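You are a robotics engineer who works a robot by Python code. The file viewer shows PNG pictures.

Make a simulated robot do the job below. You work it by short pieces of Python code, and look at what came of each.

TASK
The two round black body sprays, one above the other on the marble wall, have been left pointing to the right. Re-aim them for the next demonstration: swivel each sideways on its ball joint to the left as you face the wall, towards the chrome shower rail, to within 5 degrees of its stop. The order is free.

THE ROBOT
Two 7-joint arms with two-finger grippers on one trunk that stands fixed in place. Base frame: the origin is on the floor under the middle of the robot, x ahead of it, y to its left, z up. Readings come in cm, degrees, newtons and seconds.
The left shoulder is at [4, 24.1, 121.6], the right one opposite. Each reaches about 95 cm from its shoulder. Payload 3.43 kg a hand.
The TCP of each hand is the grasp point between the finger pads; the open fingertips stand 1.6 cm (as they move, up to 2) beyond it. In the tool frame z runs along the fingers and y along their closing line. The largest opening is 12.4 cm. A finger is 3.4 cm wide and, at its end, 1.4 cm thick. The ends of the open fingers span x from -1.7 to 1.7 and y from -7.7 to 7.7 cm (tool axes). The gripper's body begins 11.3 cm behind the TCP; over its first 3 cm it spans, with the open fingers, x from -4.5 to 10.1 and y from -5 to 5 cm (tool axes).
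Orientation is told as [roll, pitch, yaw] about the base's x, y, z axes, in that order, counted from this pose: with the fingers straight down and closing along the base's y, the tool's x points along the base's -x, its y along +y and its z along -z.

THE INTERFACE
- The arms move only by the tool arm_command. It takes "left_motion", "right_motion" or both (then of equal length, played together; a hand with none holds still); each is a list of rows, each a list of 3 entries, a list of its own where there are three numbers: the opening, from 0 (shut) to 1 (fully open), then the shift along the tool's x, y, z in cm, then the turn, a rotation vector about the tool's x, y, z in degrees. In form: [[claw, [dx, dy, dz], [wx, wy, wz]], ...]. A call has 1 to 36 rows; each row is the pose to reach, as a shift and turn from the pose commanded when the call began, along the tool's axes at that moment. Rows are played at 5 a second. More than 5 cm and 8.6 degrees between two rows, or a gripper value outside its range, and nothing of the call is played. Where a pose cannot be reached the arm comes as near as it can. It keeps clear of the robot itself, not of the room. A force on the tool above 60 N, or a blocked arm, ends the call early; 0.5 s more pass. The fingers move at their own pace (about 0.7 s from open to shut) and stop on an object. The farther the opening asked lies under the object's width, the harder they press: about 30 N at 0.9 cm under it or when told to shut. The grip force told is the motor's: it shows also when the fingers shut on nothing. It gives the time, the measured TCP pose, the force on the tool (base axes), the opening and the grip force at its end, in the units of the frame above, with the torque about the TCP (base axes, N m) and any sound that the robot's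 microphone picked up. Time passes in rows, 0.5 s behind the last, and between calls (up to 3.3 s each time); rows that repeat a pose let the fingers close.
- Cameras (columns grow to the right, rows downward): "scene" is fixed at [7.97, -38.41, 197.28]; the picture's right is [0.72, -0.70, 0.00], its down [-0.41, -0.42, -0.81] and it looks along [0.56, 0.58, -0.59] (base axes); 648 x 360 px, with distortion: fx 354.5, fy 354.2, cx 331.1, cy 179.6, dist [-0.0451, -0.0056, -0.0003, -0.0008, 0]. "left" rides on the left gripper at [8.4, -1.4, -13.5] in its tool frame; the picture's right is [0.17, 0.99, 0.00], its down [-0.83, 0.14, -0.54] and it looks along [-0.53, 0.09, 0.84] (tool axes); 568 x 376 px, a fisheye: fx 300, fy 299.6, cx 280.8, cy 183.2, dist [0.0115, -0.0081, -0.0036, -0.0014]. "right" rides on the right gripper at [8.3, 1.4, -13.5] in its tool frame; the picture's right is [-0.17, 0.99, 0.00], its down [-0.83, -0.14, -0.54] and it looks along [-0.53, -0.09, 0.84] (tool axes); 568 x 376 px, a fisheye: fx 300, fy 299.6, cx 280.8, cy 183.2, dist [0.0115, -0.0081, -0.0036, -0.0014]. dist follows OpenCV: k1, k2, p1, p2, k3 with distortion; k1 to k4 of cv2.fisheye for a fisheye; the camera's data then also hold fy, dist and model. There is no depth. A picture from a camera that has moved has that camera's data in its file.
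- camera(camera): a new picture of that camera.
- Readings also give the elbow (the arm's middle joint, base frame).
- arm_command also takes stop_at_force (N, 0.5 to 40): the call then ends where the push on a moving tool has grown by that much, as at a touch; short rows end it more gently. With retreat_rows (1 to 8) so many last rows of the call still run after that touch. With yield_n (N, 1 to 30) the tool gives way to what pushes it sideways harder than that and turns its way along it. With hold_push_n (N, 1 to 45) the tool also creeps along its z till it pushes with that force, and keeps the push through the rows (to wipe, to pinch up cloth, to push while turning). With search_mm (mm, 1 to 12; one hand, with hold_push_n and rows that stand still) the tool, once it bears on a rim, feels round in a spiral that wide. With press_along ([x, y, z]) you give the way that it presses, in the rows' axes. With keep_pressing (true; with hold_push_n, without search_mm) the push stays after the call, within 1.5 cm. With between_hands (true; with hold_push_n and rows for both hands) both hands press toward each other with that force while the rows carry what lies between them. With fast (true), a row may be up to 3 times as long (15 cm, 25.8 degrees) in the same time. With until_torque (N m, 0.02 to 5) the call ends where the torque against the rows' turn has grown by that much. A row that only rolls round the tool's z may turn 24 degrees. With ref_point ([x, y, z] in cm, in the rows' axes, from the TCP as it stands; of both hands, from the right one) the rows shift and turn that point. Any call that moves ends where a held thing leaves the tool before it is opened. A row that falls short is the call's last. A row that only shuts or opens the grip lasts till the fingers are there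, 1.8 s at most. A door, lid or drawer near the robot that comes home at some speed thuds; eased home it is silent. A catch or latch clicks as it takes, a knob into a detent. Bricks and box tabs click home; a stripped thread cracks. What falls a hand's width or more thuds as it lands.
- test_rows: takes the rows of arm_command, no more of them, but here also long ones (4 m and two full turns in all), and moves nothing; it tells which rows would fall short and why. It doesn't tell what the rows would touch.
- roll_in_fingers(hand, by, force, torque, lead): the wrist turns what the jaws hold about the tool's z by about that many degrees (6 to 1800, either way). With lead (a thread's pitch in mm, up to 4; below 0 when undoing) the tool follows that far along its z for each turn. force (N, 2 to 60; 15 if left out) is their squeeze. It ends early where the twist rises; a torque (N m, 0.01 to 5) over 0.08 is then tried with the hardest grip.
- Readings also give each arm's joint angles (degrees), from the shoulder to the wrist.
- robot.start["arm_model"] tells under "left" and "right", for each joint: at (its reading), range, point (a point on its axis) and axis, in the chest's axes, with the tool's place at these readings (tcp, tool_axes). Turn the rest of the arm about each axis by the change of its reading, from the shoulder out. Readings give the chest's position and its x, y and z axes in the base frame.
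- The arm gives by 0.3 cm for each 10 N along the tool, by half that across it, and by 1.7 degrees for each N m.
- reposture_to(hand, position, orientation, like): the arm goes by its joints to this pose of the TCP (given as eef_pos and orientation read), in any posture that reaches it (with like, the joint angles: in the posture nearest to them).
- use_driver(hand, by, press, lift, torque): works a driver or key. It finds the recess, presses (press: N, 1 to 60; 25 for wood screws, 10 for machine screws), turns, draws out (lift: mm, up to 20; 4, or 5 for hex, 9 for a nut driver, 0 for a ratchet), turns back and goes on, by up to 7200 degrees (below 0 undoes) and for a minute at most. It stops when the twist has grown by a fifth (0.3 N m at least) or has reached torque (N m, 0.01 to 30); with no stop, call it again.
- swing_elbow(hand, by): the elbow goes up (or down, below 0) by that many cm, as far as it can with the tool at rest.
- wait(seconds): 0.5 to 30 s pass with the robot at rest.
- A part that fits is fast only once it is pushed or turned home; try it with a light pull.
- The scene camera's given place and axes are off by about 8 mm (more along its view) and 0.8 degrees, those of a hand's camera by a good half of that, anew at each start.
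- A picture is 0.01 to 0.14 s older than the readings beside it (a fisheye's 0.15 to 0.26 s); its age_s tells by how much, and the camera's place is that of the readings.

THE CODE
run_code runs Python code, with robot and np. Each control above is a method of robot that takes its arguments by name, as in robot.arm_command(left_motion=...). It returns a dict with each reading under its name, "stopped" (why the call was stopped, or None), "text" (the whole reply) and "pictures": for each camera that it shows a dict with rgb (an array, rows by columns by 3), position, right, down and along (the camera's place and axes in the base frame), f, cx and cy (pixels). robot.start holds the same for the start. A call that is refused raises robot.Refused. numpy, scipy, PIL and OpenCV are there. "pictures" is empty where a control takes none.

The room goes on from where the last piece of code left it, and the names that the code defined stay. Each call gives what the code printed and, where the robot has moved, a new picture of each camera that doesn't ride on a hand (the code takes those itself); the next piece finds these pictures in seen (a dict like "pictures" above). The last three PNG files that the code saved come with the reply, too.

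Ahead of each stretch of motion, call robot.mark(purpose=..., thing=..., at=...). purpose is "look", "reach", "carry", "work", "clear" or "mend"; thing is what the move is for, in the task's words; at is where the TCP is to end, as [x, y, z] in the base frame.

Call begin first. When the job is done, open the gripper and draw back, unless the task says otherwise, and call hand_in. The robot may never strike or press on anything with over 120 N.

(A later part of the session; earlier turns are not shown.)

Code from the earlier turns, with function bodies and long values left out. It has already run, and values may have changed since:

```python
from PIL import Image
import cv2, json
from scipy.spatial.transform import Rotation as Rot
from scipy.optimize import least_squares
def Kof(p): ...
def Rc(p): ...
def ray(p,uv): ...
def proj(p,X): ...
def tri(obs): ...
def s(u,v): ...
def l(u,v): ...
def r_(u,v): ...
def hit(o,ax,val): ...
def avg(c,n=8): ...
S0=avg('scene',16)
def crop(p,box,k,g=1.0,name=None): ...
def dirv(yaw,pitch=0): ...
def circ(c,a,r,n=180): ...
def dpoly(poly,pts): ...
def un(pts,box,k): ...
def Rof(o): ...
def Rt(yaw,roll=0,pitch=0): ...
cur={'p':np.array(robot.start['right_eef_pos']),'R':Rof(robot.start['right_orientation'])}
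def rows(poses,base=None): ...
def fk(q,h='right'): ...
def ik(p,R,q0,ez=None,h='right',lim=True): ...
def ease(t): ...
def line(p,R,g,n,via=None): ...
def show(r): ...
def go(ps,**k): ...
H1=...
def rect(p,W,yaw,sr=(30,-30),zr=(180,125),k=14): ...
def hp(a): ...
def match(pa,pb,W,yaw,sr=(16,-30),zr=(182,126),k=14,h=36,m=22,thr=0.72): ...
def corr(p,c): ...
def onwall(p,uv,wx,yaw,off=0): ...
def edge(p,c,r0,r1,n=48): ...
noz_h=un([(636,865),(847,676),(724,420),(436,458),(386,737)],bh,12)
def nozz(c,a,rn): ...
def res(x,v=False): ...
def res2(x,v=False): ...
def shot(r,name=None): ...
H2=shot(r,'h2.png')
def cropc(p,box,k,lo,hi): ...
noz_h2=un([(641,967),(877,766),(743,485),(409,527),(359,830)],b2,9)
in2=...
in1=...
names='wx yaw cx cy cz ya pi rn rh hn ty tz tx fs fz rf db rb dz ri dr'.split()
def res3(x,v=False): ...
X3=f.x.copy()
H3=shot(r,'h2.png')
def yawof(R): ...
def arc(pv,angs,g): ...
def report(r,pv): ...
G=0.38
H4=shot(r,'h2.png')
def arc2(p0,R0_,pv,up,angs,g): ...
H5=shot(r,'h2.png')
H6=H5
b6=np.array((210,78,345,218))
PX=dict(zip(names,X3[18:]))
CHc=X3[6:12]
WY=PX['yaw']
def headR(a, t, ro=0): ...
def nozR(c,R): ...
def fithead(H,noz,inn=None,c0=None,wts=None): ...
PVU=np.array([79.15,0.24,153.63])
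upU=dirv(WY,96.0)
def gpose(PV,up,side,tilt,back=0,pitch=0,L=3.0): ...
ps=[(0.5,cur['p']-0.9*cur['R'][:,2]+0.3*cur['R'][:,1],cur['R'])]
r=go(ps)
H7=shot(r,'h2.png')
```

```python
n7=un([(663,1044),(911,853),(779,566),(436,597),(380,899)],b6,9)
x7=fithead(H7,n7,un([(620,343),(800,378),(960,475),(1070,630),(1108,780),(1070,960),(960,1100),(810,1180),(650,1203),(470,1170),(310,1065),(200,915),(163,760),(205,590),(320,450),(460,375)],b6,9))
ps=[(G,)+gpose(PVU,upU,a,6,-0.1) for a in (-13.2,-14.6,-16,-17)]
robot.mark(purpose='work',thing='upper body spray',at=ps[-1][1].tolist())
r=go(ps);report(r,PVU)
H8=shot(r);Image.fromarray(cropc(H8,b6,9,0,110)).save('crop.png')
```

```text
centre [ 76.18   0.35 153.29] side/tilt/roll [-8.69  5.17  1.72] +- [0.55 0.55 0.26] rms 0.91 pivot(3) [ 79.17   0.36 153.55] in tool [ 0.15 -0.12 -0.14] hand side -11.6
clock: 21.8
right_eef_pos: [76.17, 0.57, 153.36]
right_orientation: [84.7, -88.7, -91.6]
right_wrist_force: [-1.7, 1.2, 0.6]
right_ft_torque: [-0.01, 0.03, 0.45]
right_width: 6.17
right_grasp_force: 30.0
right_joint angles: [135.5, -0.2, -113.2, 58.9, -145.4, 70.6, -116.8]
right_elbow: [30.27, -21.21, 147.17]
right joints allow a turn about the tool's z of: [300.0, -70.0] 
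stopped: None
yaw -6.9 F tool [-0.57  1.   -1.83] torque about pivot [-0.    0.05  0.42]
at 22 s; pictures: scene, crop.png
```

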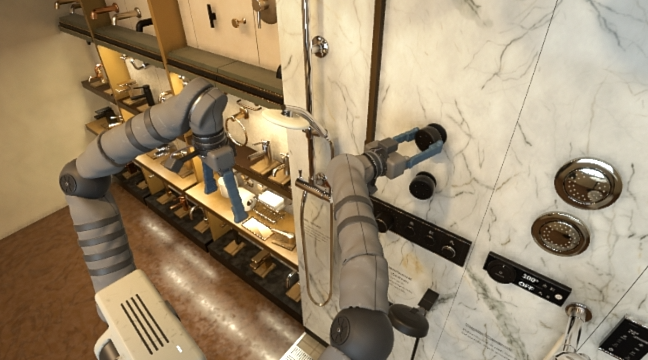

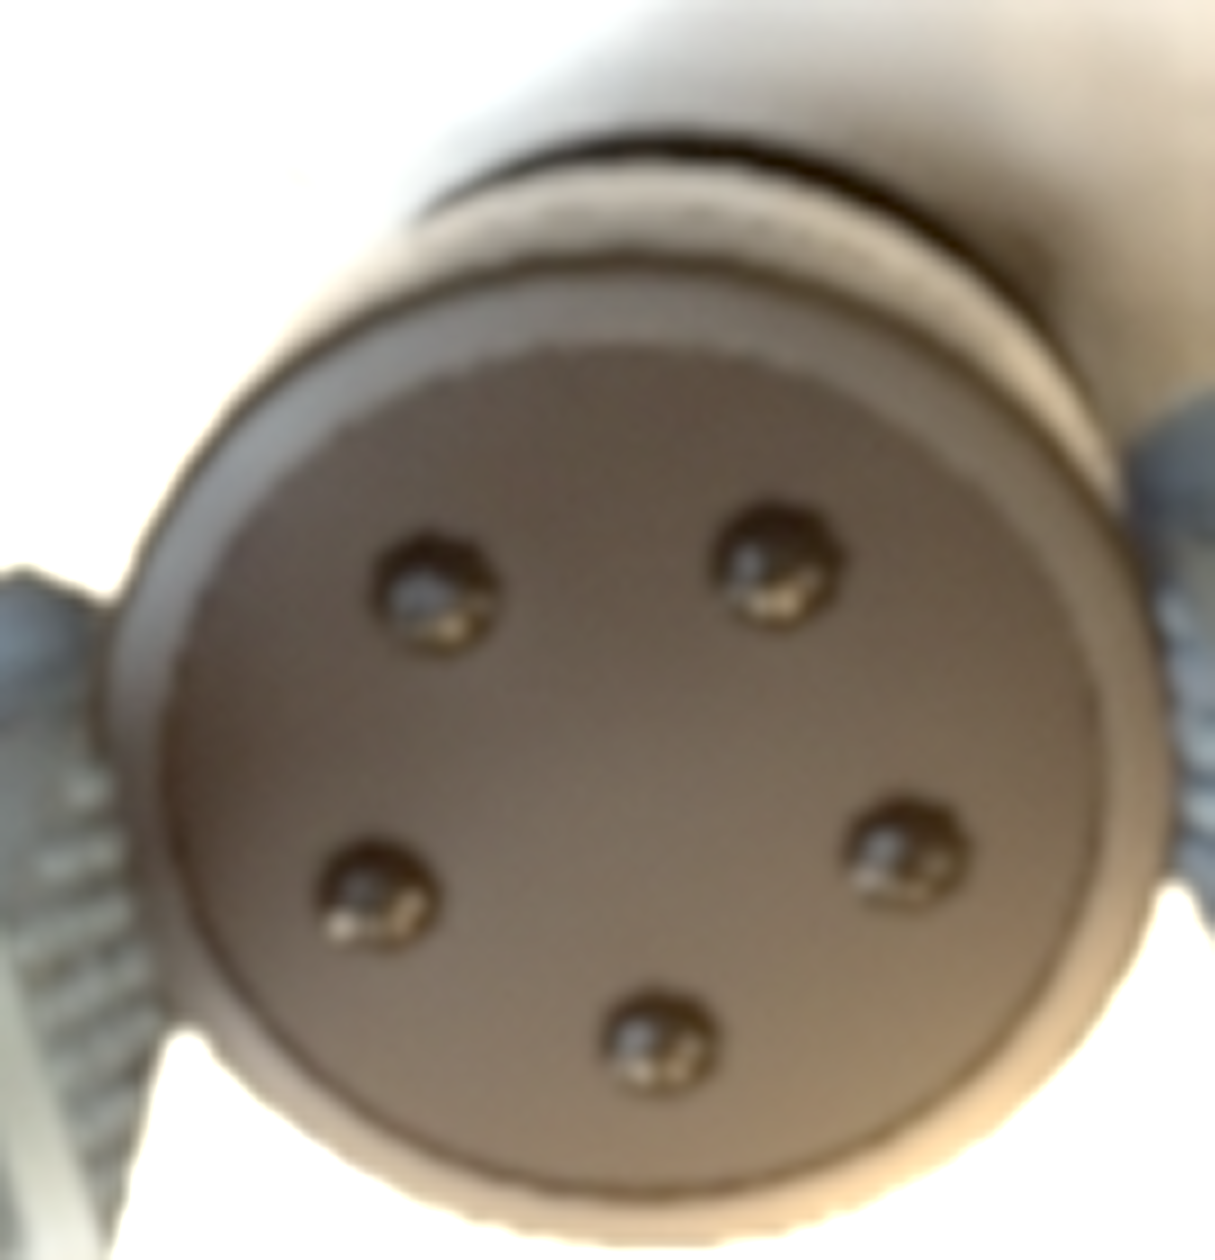

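```python
from scipy.ndimage import map_coordinates
def feat(H):
    g=np.log(np.clip(H['rgb'].mean(-1),5,90)).astype(np.float32);return cv2.GaussianBlur(g,(0,0),1.0)-cv2.GaussianBlur(g,(0,0),3.0)
gg=np.array([(u,v) for u in np.arange(-3,3,.07) for v in np.arange(-3,3,.07) if 1.2<np.hypot(u,v)<2.95])
def track(Ha,xa,Hb):
    Qa,Qb=corr(Ha,CHc),corr(Hb,CHc);Fa,Fb=feat(Ha),feat(Hb)
    def smp(F,Q,x):
        R=headR(*x[3:6]);u=proj(Q,x[:3]+gg@R[:,1:].T);return map_coordinates(F,[u[:,1],u[:,0]],order=1,output=float)
    T=smp(Fa,Qa,xa);x0=xa.copy();x0[:3]=Hb['tp']+Hb['tR']@Ha['tR'].T@(xa[:3]-Ha['tp']);x0[3]+=yawof(Hb['tR'])-yawof(Ha['tR'])
    sc=np.array([.05,.05,.05,1,1,1])
    g=least_squares(lambda d:smp(Fb,Qb,x0+(d-10)*sc)-T,np.full(6,10.),diff_step=1e-3,loss='soft_l1',f_scale=.02);x=x0+(g.x-10)*sc
    print('head',x,'hand side',round(yawof(Hb['tR'])-WY,1),'rms',round(np.sqrt(np.mean(g.fun**2)),3));return x
x8=track(H7,x7,H8)
ps=[(G,)+gpose(PVU,upU,a,6,-0.1) for a in (-18.3,-19.7,-21)]
robot.mark(purpose='work',thing='upper body spray',at=ps[-1][1].tolist())
r=go(ps);report(r,PVU)
H9=shot(r);Image.fromarray(cropc(H9,b6,9,0,110)).save('crop.png');x9=track(H8,x8,H9)
```

```text
head [ 76.15   0.66 153.4  -12.21   5.41   1.75] hand side -15.9 rms 0.03
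clock: 23.0
right_eef_pos: [76.15, 0.88, 153.4]
right_orientation: [82.4, -88.3, -92.9]
right_wrist_force: [-4.8, -1.9, 0.4]
right_ft_torque: [-0.15, 0.05, 0.75]
right_width: 6.11
right_grasp_force: 29.6
right_joint angles: [135.6, -3.3, -114.7, 55.5, -145.0, 73.9, -117.7]
right_elbow: [30.43, -19.31, 147.06]
right joints allow a turn about the tool's z of: [300.0, -60.0] 
stopped: None
yaw -10.5 F tool [-0.46 -2.73 -4.38] torque about pivot [-0.15  0.07  0.84]
head [ 76.25   0.69 153.22 -12.27   5.42   1.79] hand side -19.4 rms 0.033
at 23 s; pictures: scene, crop.png
```

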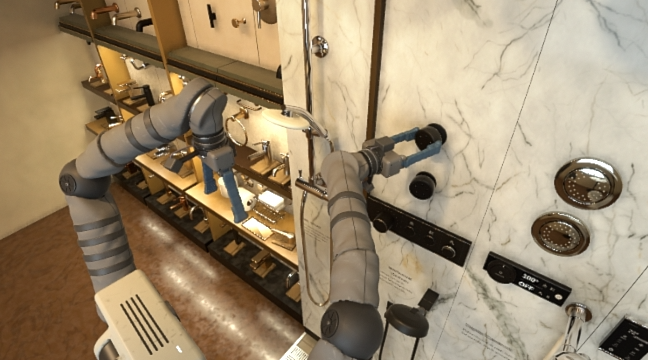

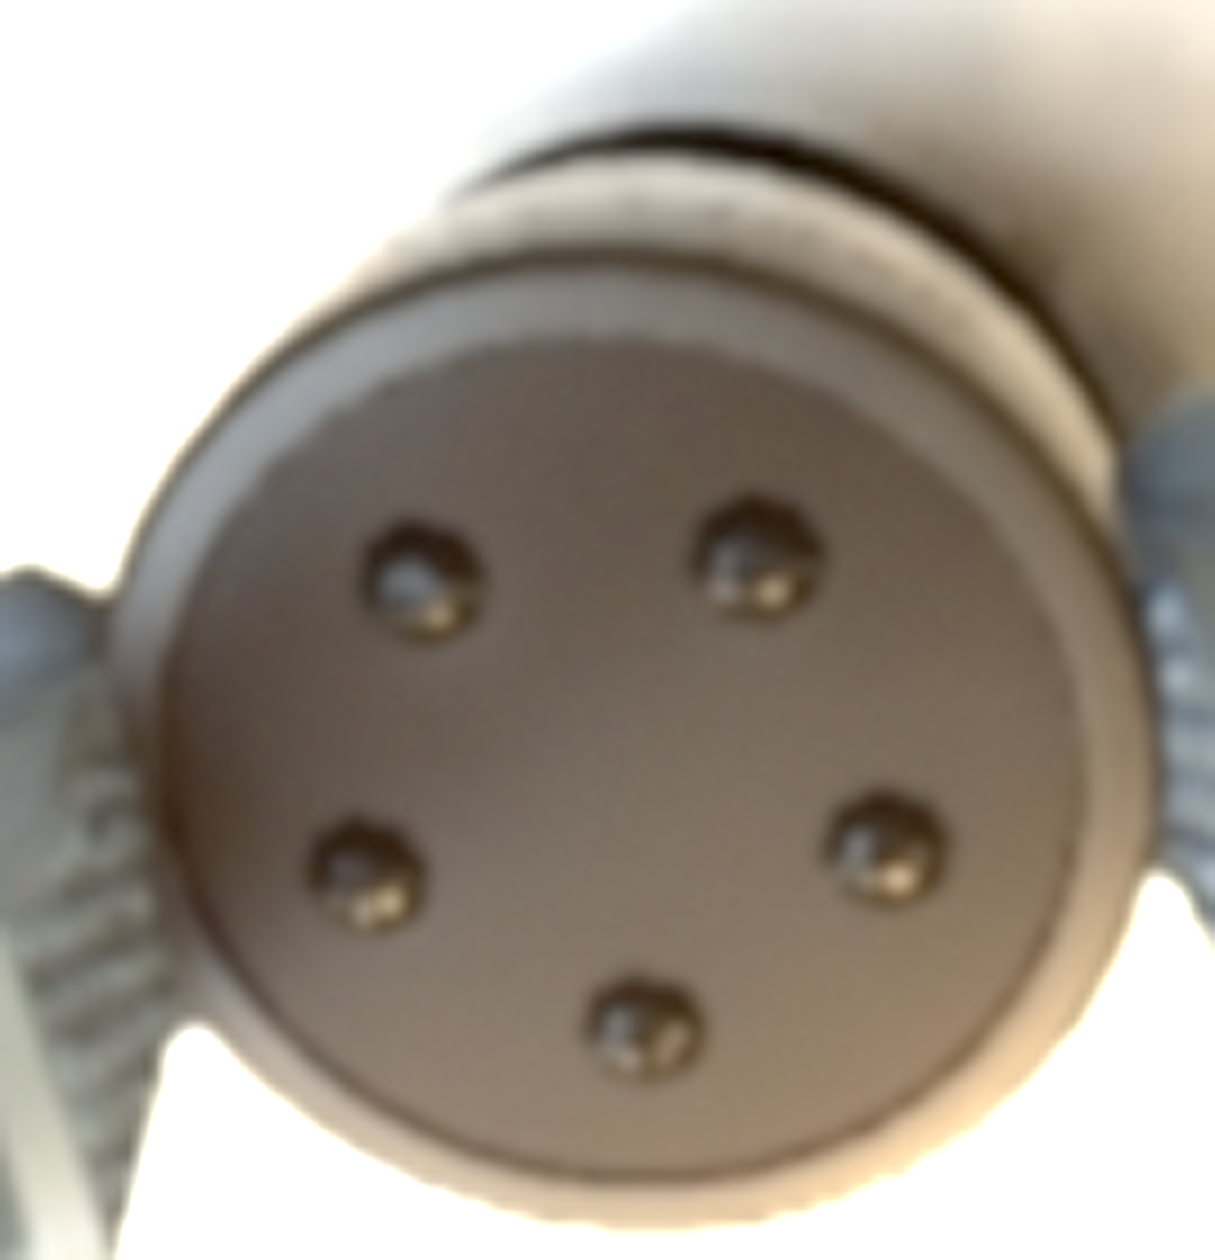

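```python
S9=avg('scene',12)
PVL=PVU-[0,0,14.87];upL=np.array([0,0,1.]);PIT=-10
pe,Re=gpose(PVL,upL,12,0,0.0,PIT)
pa,Ra=cur['p'],cur['R'];rv=Rot.from_matrix(Ra.T@Re).as_rotvec()
B=[pa,pa-7*Ra[:,2],pe-7*Re[:,2],pe]
path=[]
N=15
for i in range(1,N+1):
    u=i/N;t=0.5*u+0.5*ease(u)
    P=(1-t)**3*B[0]+3*t*(1-t)**2*B[1]+3*t*t*(1-t)*B[2]+t**3*B[3]
    path.append((0.68,P,Ra@Rot.from_rotvec(rv*ease(t)).as_matrix()))
sw=[(G,)+gpose(PVL,upL,a,0,0,PIT) for a in np.linspace(9,-20,8)]
print(robot.test_rows(right_motion=rows(path+sw))['text'])
for g,P,R in path:print(P,round(yawof(R),1))
```

```text
every row is in reach
[ 75.55   0.99 153.28] -11.8
[ 74.64   1.08 153.03] -11.2
[ 73.71   1.07 152.52] -9.9
[ 72.84   0.94 151.67] -7.8
[ 72.13   0.67 150.5 ] -5.0
[ 71.62   0.3  149.05] -1.5
[ 71.38  -0.14 147.39] 2.4
[ 71.4   -0.6  145.65] 6.5
[ 71.7   -1.   143.94] 10.5
[ 72.24  -1.29 142.38] 14.0
[ 72.97  -1.45 141.08] 16.8
[ 73.83  -1.45 140.07] 18.9
[ 74.74  -1.32 139.38] 20.2
[ 75.61  -1.09 138.96] 20.8
[ 76.35  -0.83 138.76] 20.9
at 23 s; pictures: scene
```

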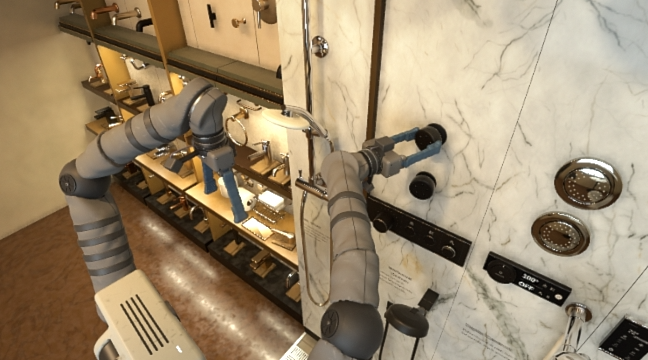

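```python
robot.mark(purpose='clear',thing='upper body spray',at=pa.tolist())
r=go([(0.68,pa,Ra)]);H10=shot(r);x10=track(H9,x9,H10)
robot.mark(purpose='reach',thing='lower body spray',at=pe.tolist())
r=go(path);report(r,PVL)
L1=shot(r,'h2.png');b7=np.array((212,85,352,230));Image.fromarray(cropc(L1,b7,9,0,110)).save('crop.png')
S10=avg('scene',12);Image.fromarray(np.hstack([crop(q,(395,110,465,215),9,0.6) for q in (S0,S9,S10)])).save('s1.png')
```

```text
clock: 24.6
right_eef_pos: [76.15, 0.86, 153.4]
right_orientation: [82.5, -88.3, -93.0]
right_wrist_force: [0.0, -0.5, 0.2]
right_mean force: [-0.24, 0.71, -0.21]
right_ft_torque: [0.0, 0.0, 0.01]
right_width: 8.49
right_grasp_force: 0.1
right_joint angles: [135.7, -3.2, -114.7, 55.7, -145.0, 74.0, -117.6]
right_elbow: [30.32, -19.29, 146.71]
right joints allow a turn about the tool's z of: [300.0, -60.0] 
stopped: None
head [ 76.26   0.68 153.22 -12.22   5.56   1.83] hand side -19.4 rms 0.023
clock: 28.1
right_eef_pos: [76.41, -0.96, 138.65]
right_orientation: [-0.8, -80.0, 21.9]
right_wrist_force: [0.0, 0.3, -0.8]
right_ft_torque: [-0.03, 0.0, 0.02]
right_width: 8.49
right_grasp_force: 0.1
right_joint angles: [125.4, 22.9, -108.5, 83.9, -140.3, 42.1, -116.3]
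right_elbow: [32.87, -35.48, 141.11]
right joints allow a turn about the tool's z of: [330.0, -110.0] 
stopped: None
yaw 21.09 F tool [0.77 0.28 0.25] torque about pivot [-0.02 -0.02  0.01]
at 28 s; pictures: scene, h2.png, crop.png, s1.png
```

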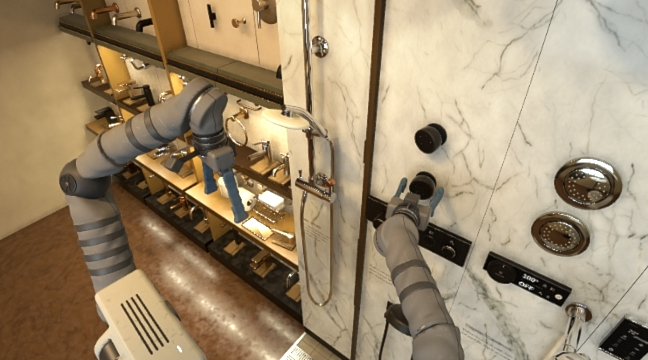

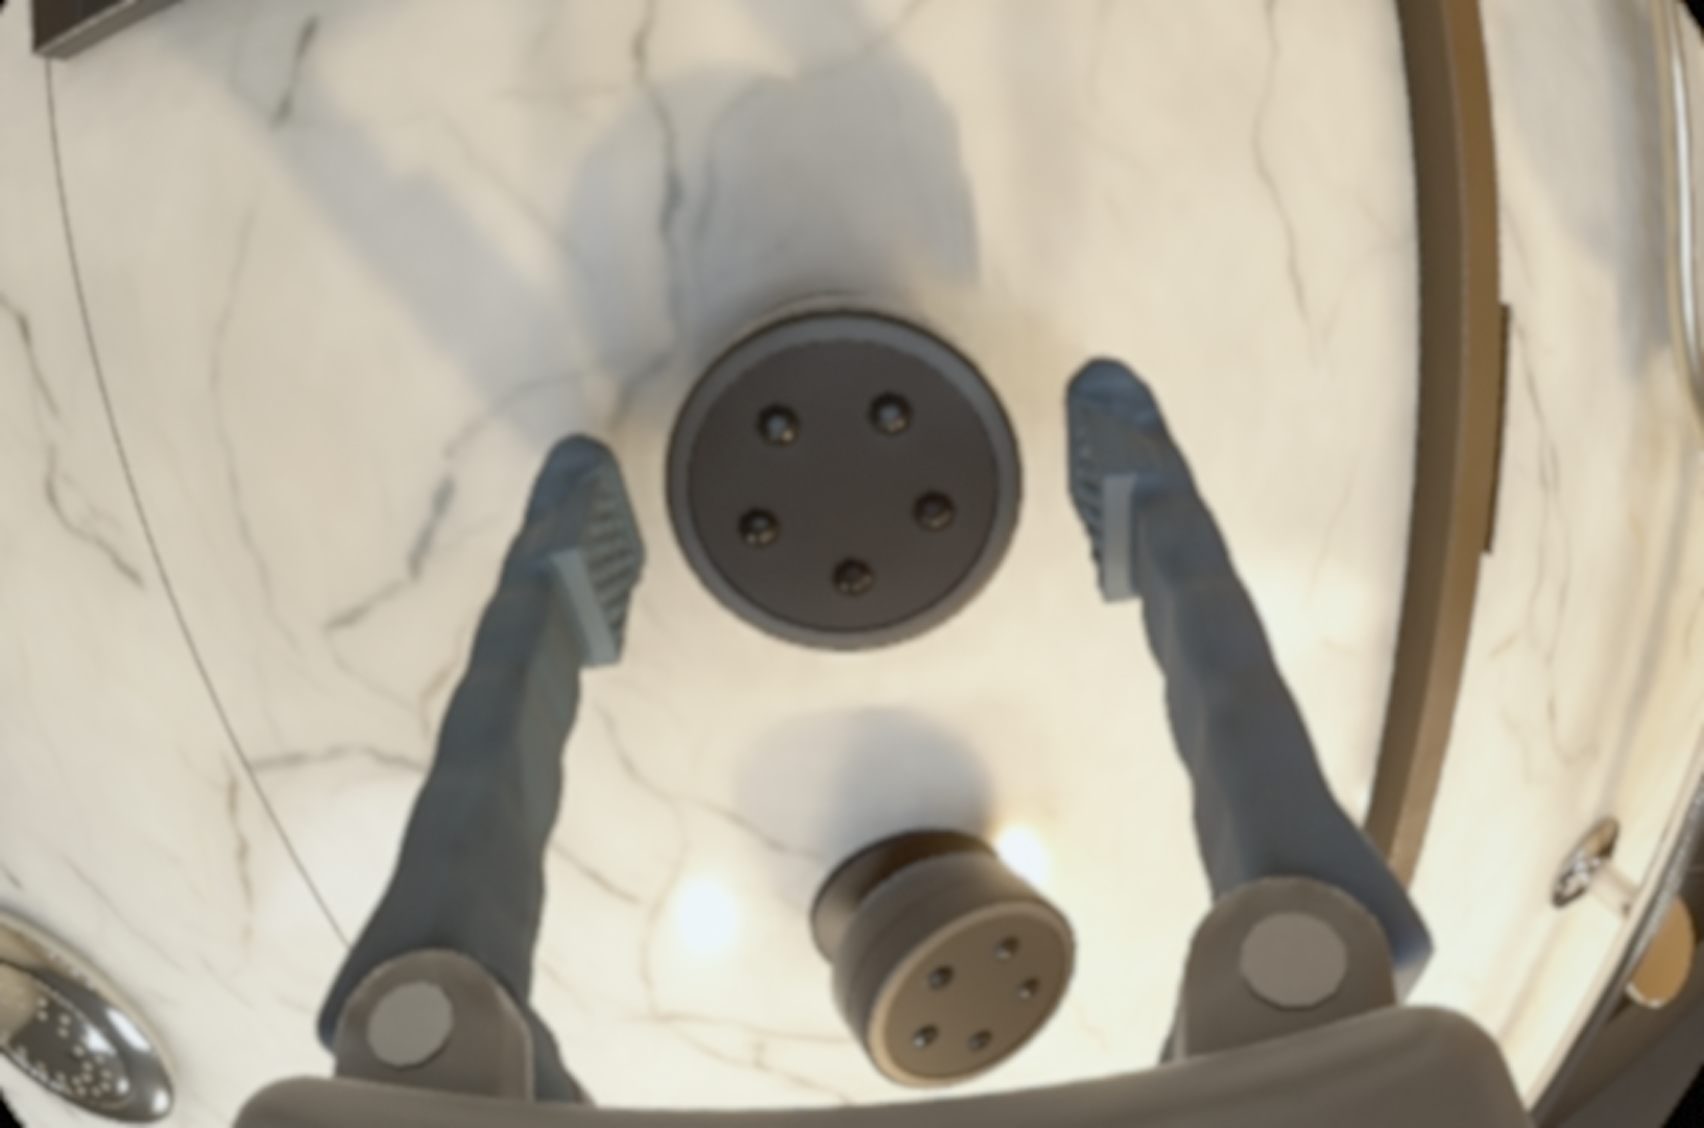

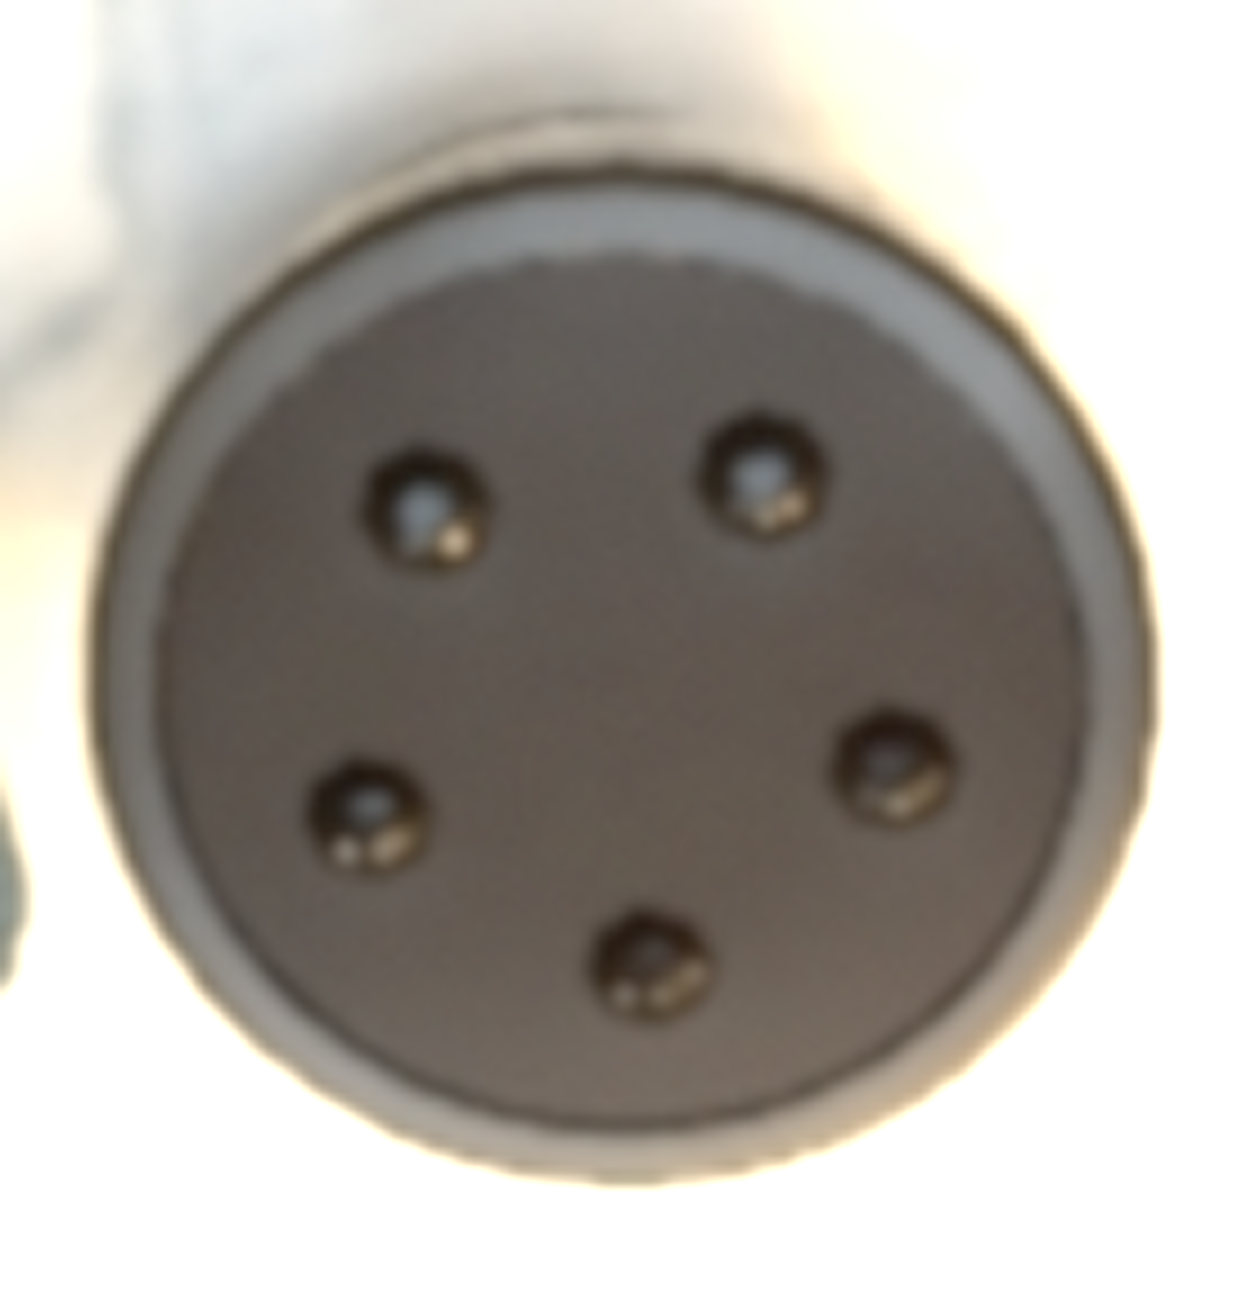

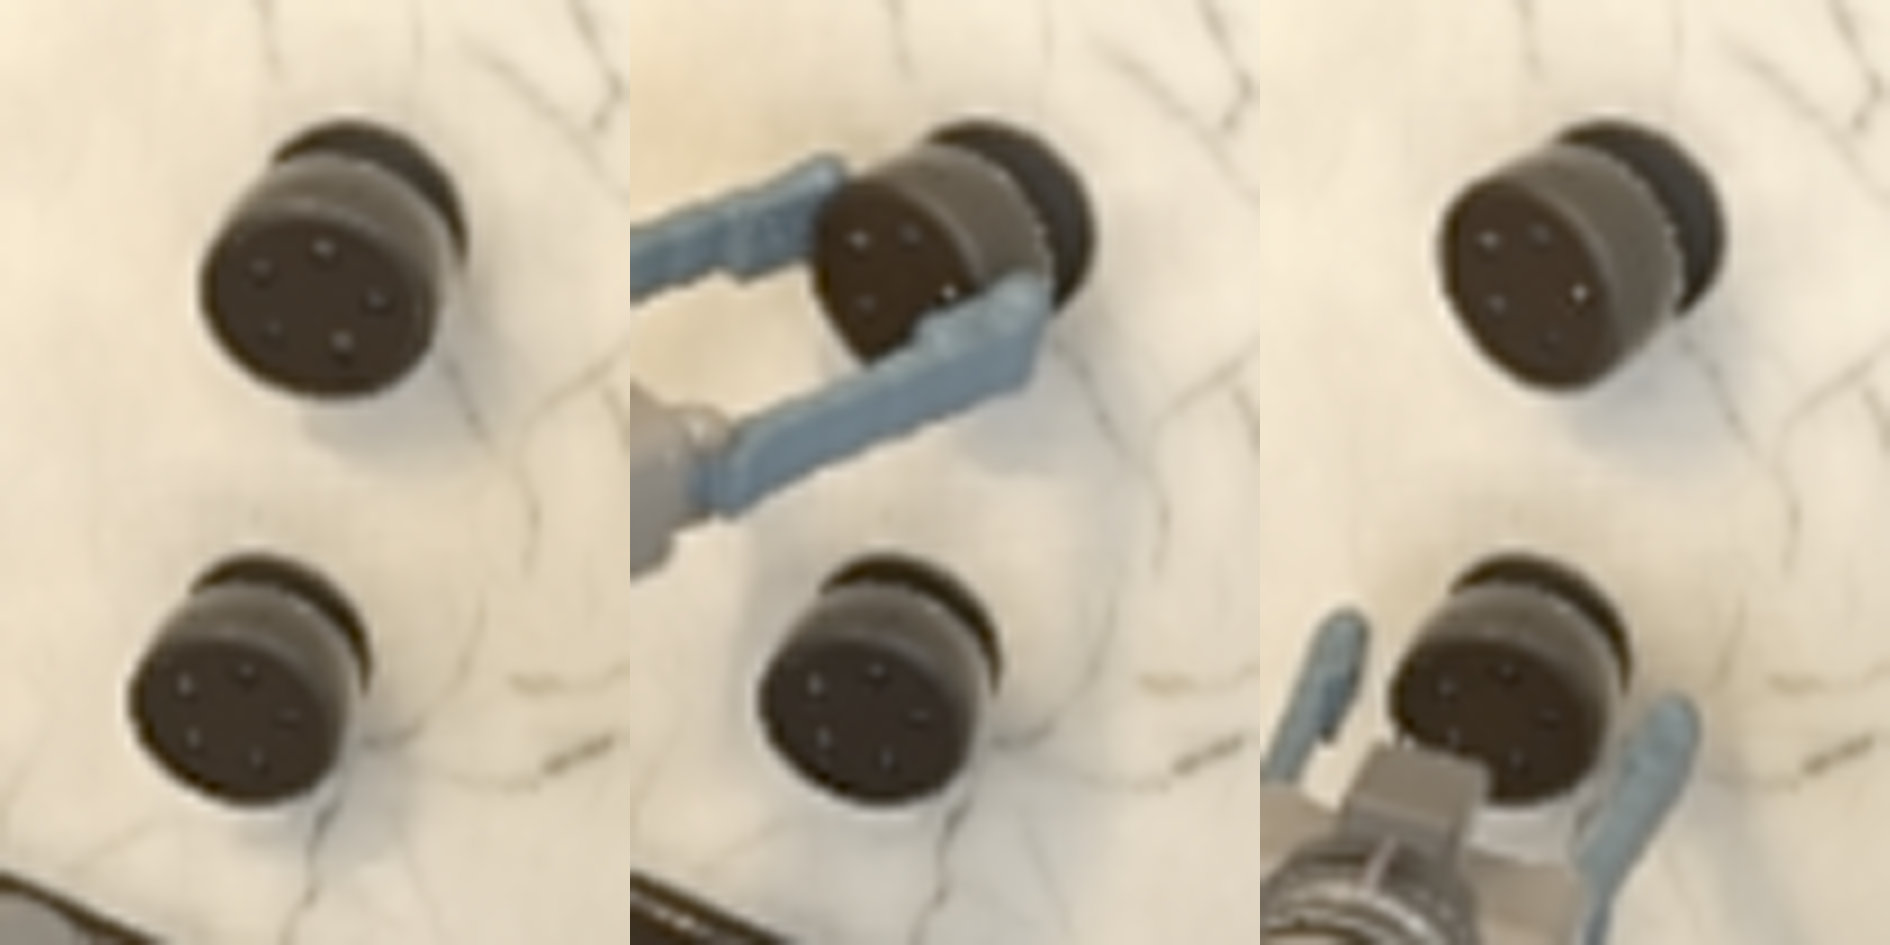

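```python
y1=fithead(L1,un([(650,965),(892,767),(763,475),(427,510),(368,817)],b7,9),un([(620,250),(800,283),(950,380),(1050,530),(1088,700),(1050,885),(940,1025),(790,1110),(630,1133),(460,1103),(305,1005),(195,855),(156,680),(195,520),(305,375),(450,283)],b7,9),c0=[76.5,-1,138.7])
fithead(L1,un([(980,1041),(1028,988),(1007,946),(939,977),(925,1037)],np.array([0,0]),3));print(cur['p'],PVL)
```

```text
centre [ 76.51  -0.87 138.62] side/tilt/roll [13.01  0.47  1.89] +- [0.72 0.73 0.27] rms 0.77 pivot(3) [ 79.29   0.26 138.64] in tool [0.01 0.05 0.13] hand side 12.2
centre [ 75.88   0.51 152.58] side/tilt/roll [-15.07   6.36   1.72] +- [0.66 0.68 0.42] rms 0.41 pivot(3) [ 78.84   0.19 152.9 ] in tool [-13.72   1.56  -2.41] hand side 12.2
[ 76.35  -0.83 138.76] [ 79.15   0.24 138.76]
at 28 s; pictures: none, as the robot has not moved
```

```python
pg=cur['p']+cur['R']@np.array([0,0.12,0.22]);Rg=cur['R']
robot.mark(purpose='reach',thing='lower body spray',at=pg.tolist())
r=go([(0.58,pg,Rg),(G,pg,Rg)]);L2=shot(r);y2=track(L1,y1,L2)
PVLm=np.array([79.29,0.26,138.64]);report(r,PVLm)
if 5.8<r['right_width']<6.5 and np.linalg.norm(r['right_wrist_force'])<10:
    pvc=pg+2.9*dirv(21.5)
    ps=arc2(pg,Rg,pvc,upL,[1,3.5,7,10.5,14,17.5,20.5,23,25,26.7,28.2,29.3,30],G)
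    robot.mark(purpose='work',thing='lower body spray',at=ps[-1][1].tolist())
    r=go(ps);report(r,PVLm)
    L3=shot(r,'h2.png');Image.fromarray(cropc(L3,b7,9,0,110)).save('crop.png');y3=track(L2,y2,L3)
```

```text
clock: 29.0
right_eef_pos: [76.59, -0.82, 138.87]
right_orientation: [-0.7, -79.9, 21.7]
right_wrist_force: [0.8, -1.1, -0.5]
right_ft_torque: [0.06, 0.0, -0.03]
right_width: 6.21
right_grasp_force: 29.8
right_joint angles: [125.3, 22.6, -108.5, 83.3, -140.1, 42.0, -116.4]
right_elbow: [33.48, -35.6, 140.93]
right joints allow a turn about the tool's z of: [330.0, -110.0] 
stopped: None
head [ 76.37  -0.84 138.76  12.56   0.49   1.7 ] hand side 12.1 rms 0.031
yaw 20.99 F tool [ 0.43 -1.31  0.44] torque about pivot [ 0.07 -0.01  0.01]
clock: 31.9
right_eef_pos: [76.19, 0.67, 138.94]
right_orientation: [-1.4, -80.0, -6.4]
right_wrist_force: [-2.4, -0.9, 0.0]
right_ft_torque: [-0.07, 0.0, 0.46]
right_width: 6.09
right_grasp_force: 30.3
right_joint angles: [131.3, 2.3, -117.5, 73.0, -146.6, 76.1, -108.9]
right_elbow: [32.1, -22.61, 144.94]
right joints allow a turn about the tool's z of: [290.0, -80.0] 
stopped: None
yaw -7.82 F tool [ 0.4  -1.22 -2.22] torque about pivot [-0.07 -0.01  0.5 ]
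head [ 76.07   0.61 138.59 -13.55   0.17   1.85] hand side -16.8 rms 0.058
at 32 s; pictures: scene, h2.png, crop.png
```

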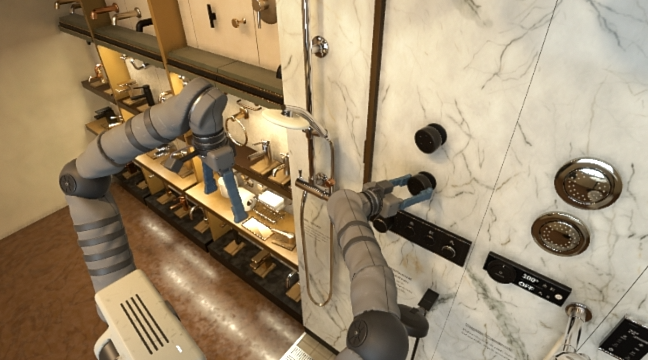

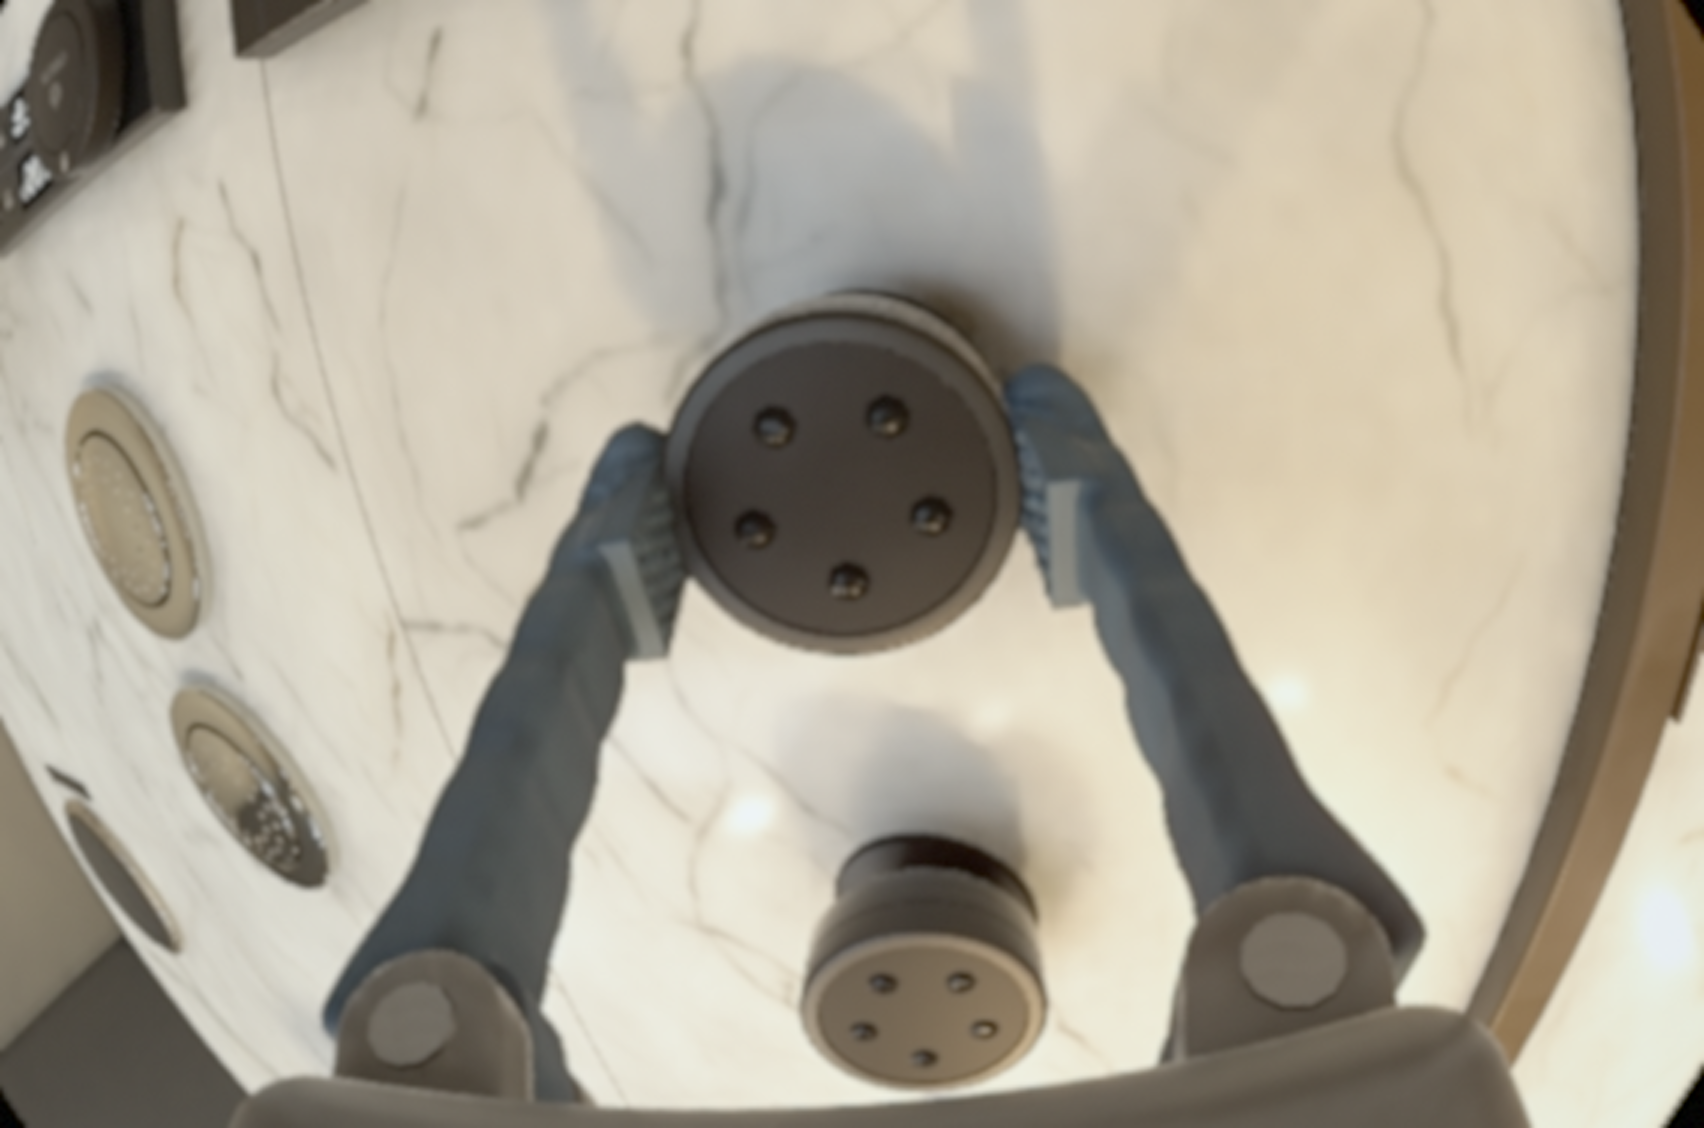

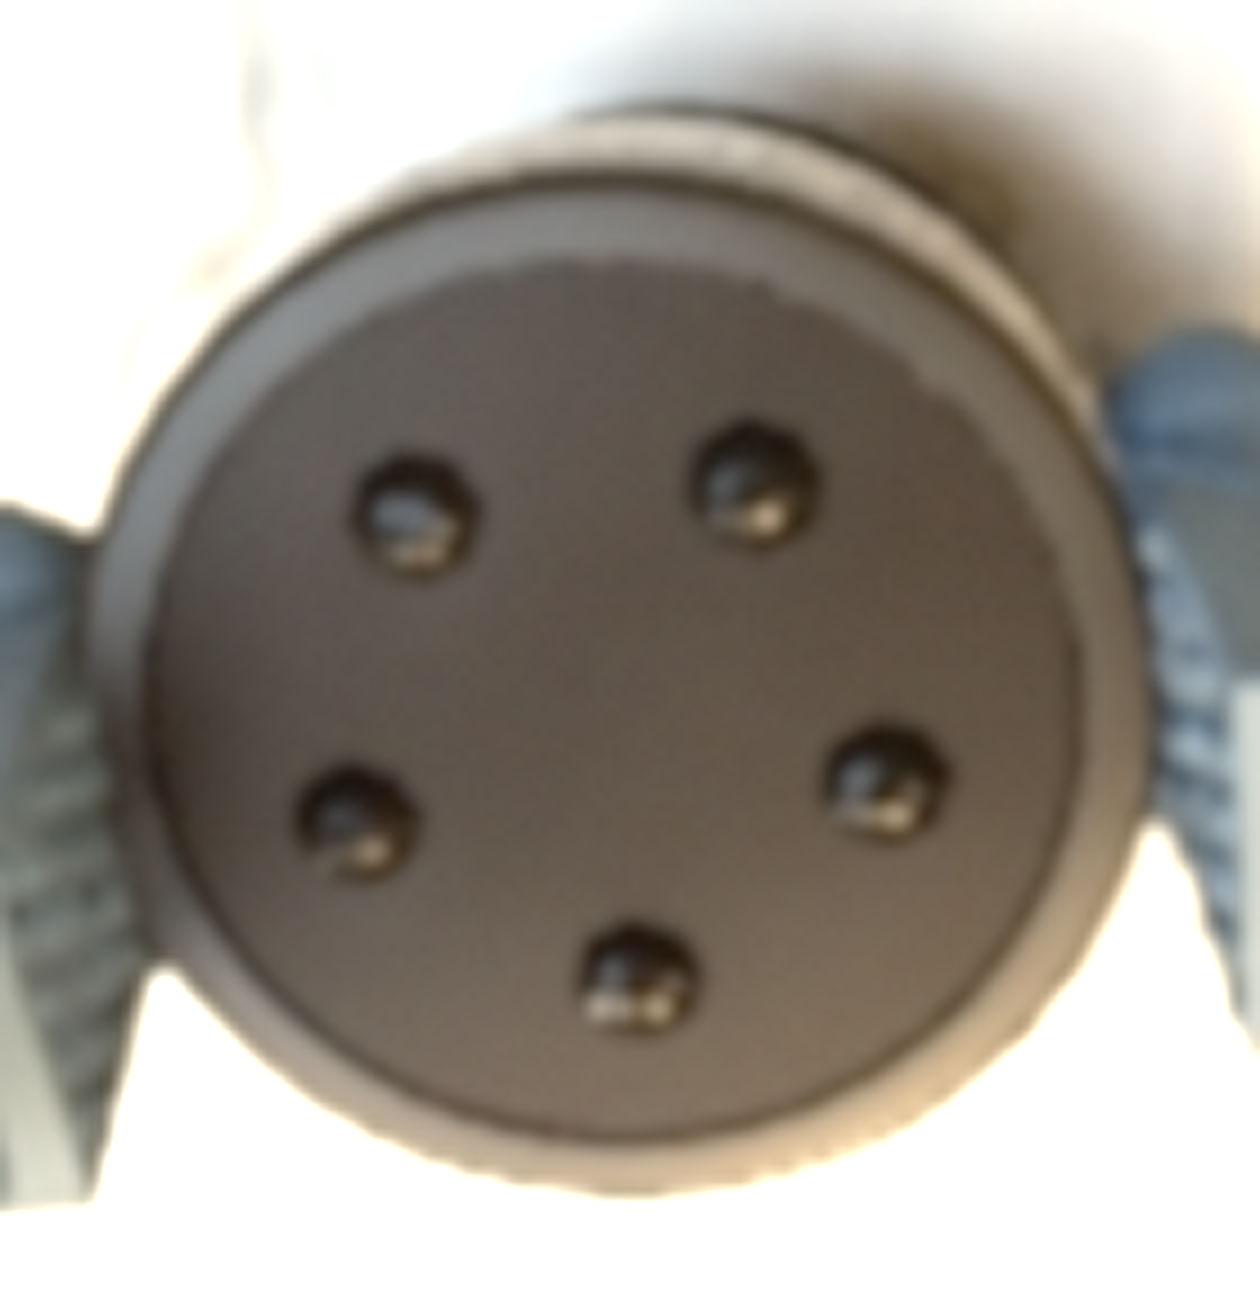

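```python
ps=arc2(pg,Rg,pvc,upL,[31.3,32.5],G)
robot.mark(purpose='work',thing='lower body spray',at=ps[-1][1].tolist())
r=go(ps);report(r,PVLm)
L4=shot(r);y4=track(L3,y3,L4);S11=avg('scene',12)
pa,Ra=cur['p'],cur['R'];pf=pa-15*Ra[:,2]+np.array([0,-4,0])
cur['g']=0.68;back_=line(pf,Rt(0,0,PIT),1.0,10,via=pa-8*Ra[:,2]);cur['g']=G
print(robot.test_rows(right_motion=rows(back_))['text'],pf)
```

```text
clock: 32.7
right_eef_pos: [76.1, 0.87, 138.9]
right_orientation: [-2.1, -79.9, -8.0]
right_wrist_force: [-8.1, -4.4, 0.3]
right_ft_torque: [-0.08, 0.01, 0.79]
right_width: 6.08
right_grasp_force: 29.4
right_joint angles: [131.5, 0.4, -118.3, 71.0, -145.8, 78.2, -109.6]
right_elbow: [32.47, -21.57, 144.78]
right joints allow a turn about the tool's z of: [290.0, -70.0] 
stopped: None
yaw -10.13 F tool [ 1.   -5.75 -7.14] torque about pivot [-0.07 -0.    0.98]
head [ 76.06   0.64 138.64 -13.54   0.36   1.73] hand side -19.1 rms 0.032
every row is in reach [ 61.89  -0.07 141.33]
at 33 s; pictures: scene
```

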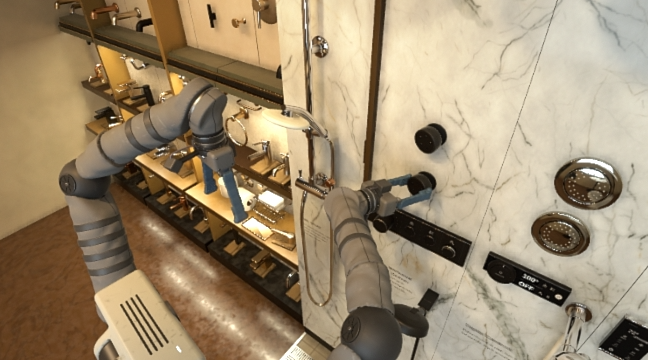

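```python
robot.mark(purpose='clear',thing='lower body spray',at=pf.tolist())
r=go([(0.68,pa,Ra)]+back_)
L5=shot(r,'h2.png');S12=avg('scene',12)
Image.fromarray(np.hstack([crop(q,(395,110,465,215),7,0.6) for q in (S0,S9,S11,S12)])).save('s1.png')
b8=np.array((230,45,380,305));Image.fromarray(cropc(L5,b8,6,0,130)).save('crop.png')
```

```text
clock: 36.5
right_eef_pos: [61.94, -0.18, 141.47]
right_orientation: [-1.6, -80.3, 1.8]
right_wrist_force: [-0.7, -0.3, -0.8]
right_ft_torque: [-0.01, -0.02, -0.02]
right_width: 12.26
right_grasp_force: 0.1
right_joint angles: [146.2, 14.8, -113.8, 104.4, -145.8, 82.1, -103.2]
right_elbow: [25.35, -30.75, 151.16]
right joints allow a turn about the tool's z of: [290.0, -90.0] 
stopped: None
at 37 s; pictures: scene, h2.png, s1.png, crop.png
```

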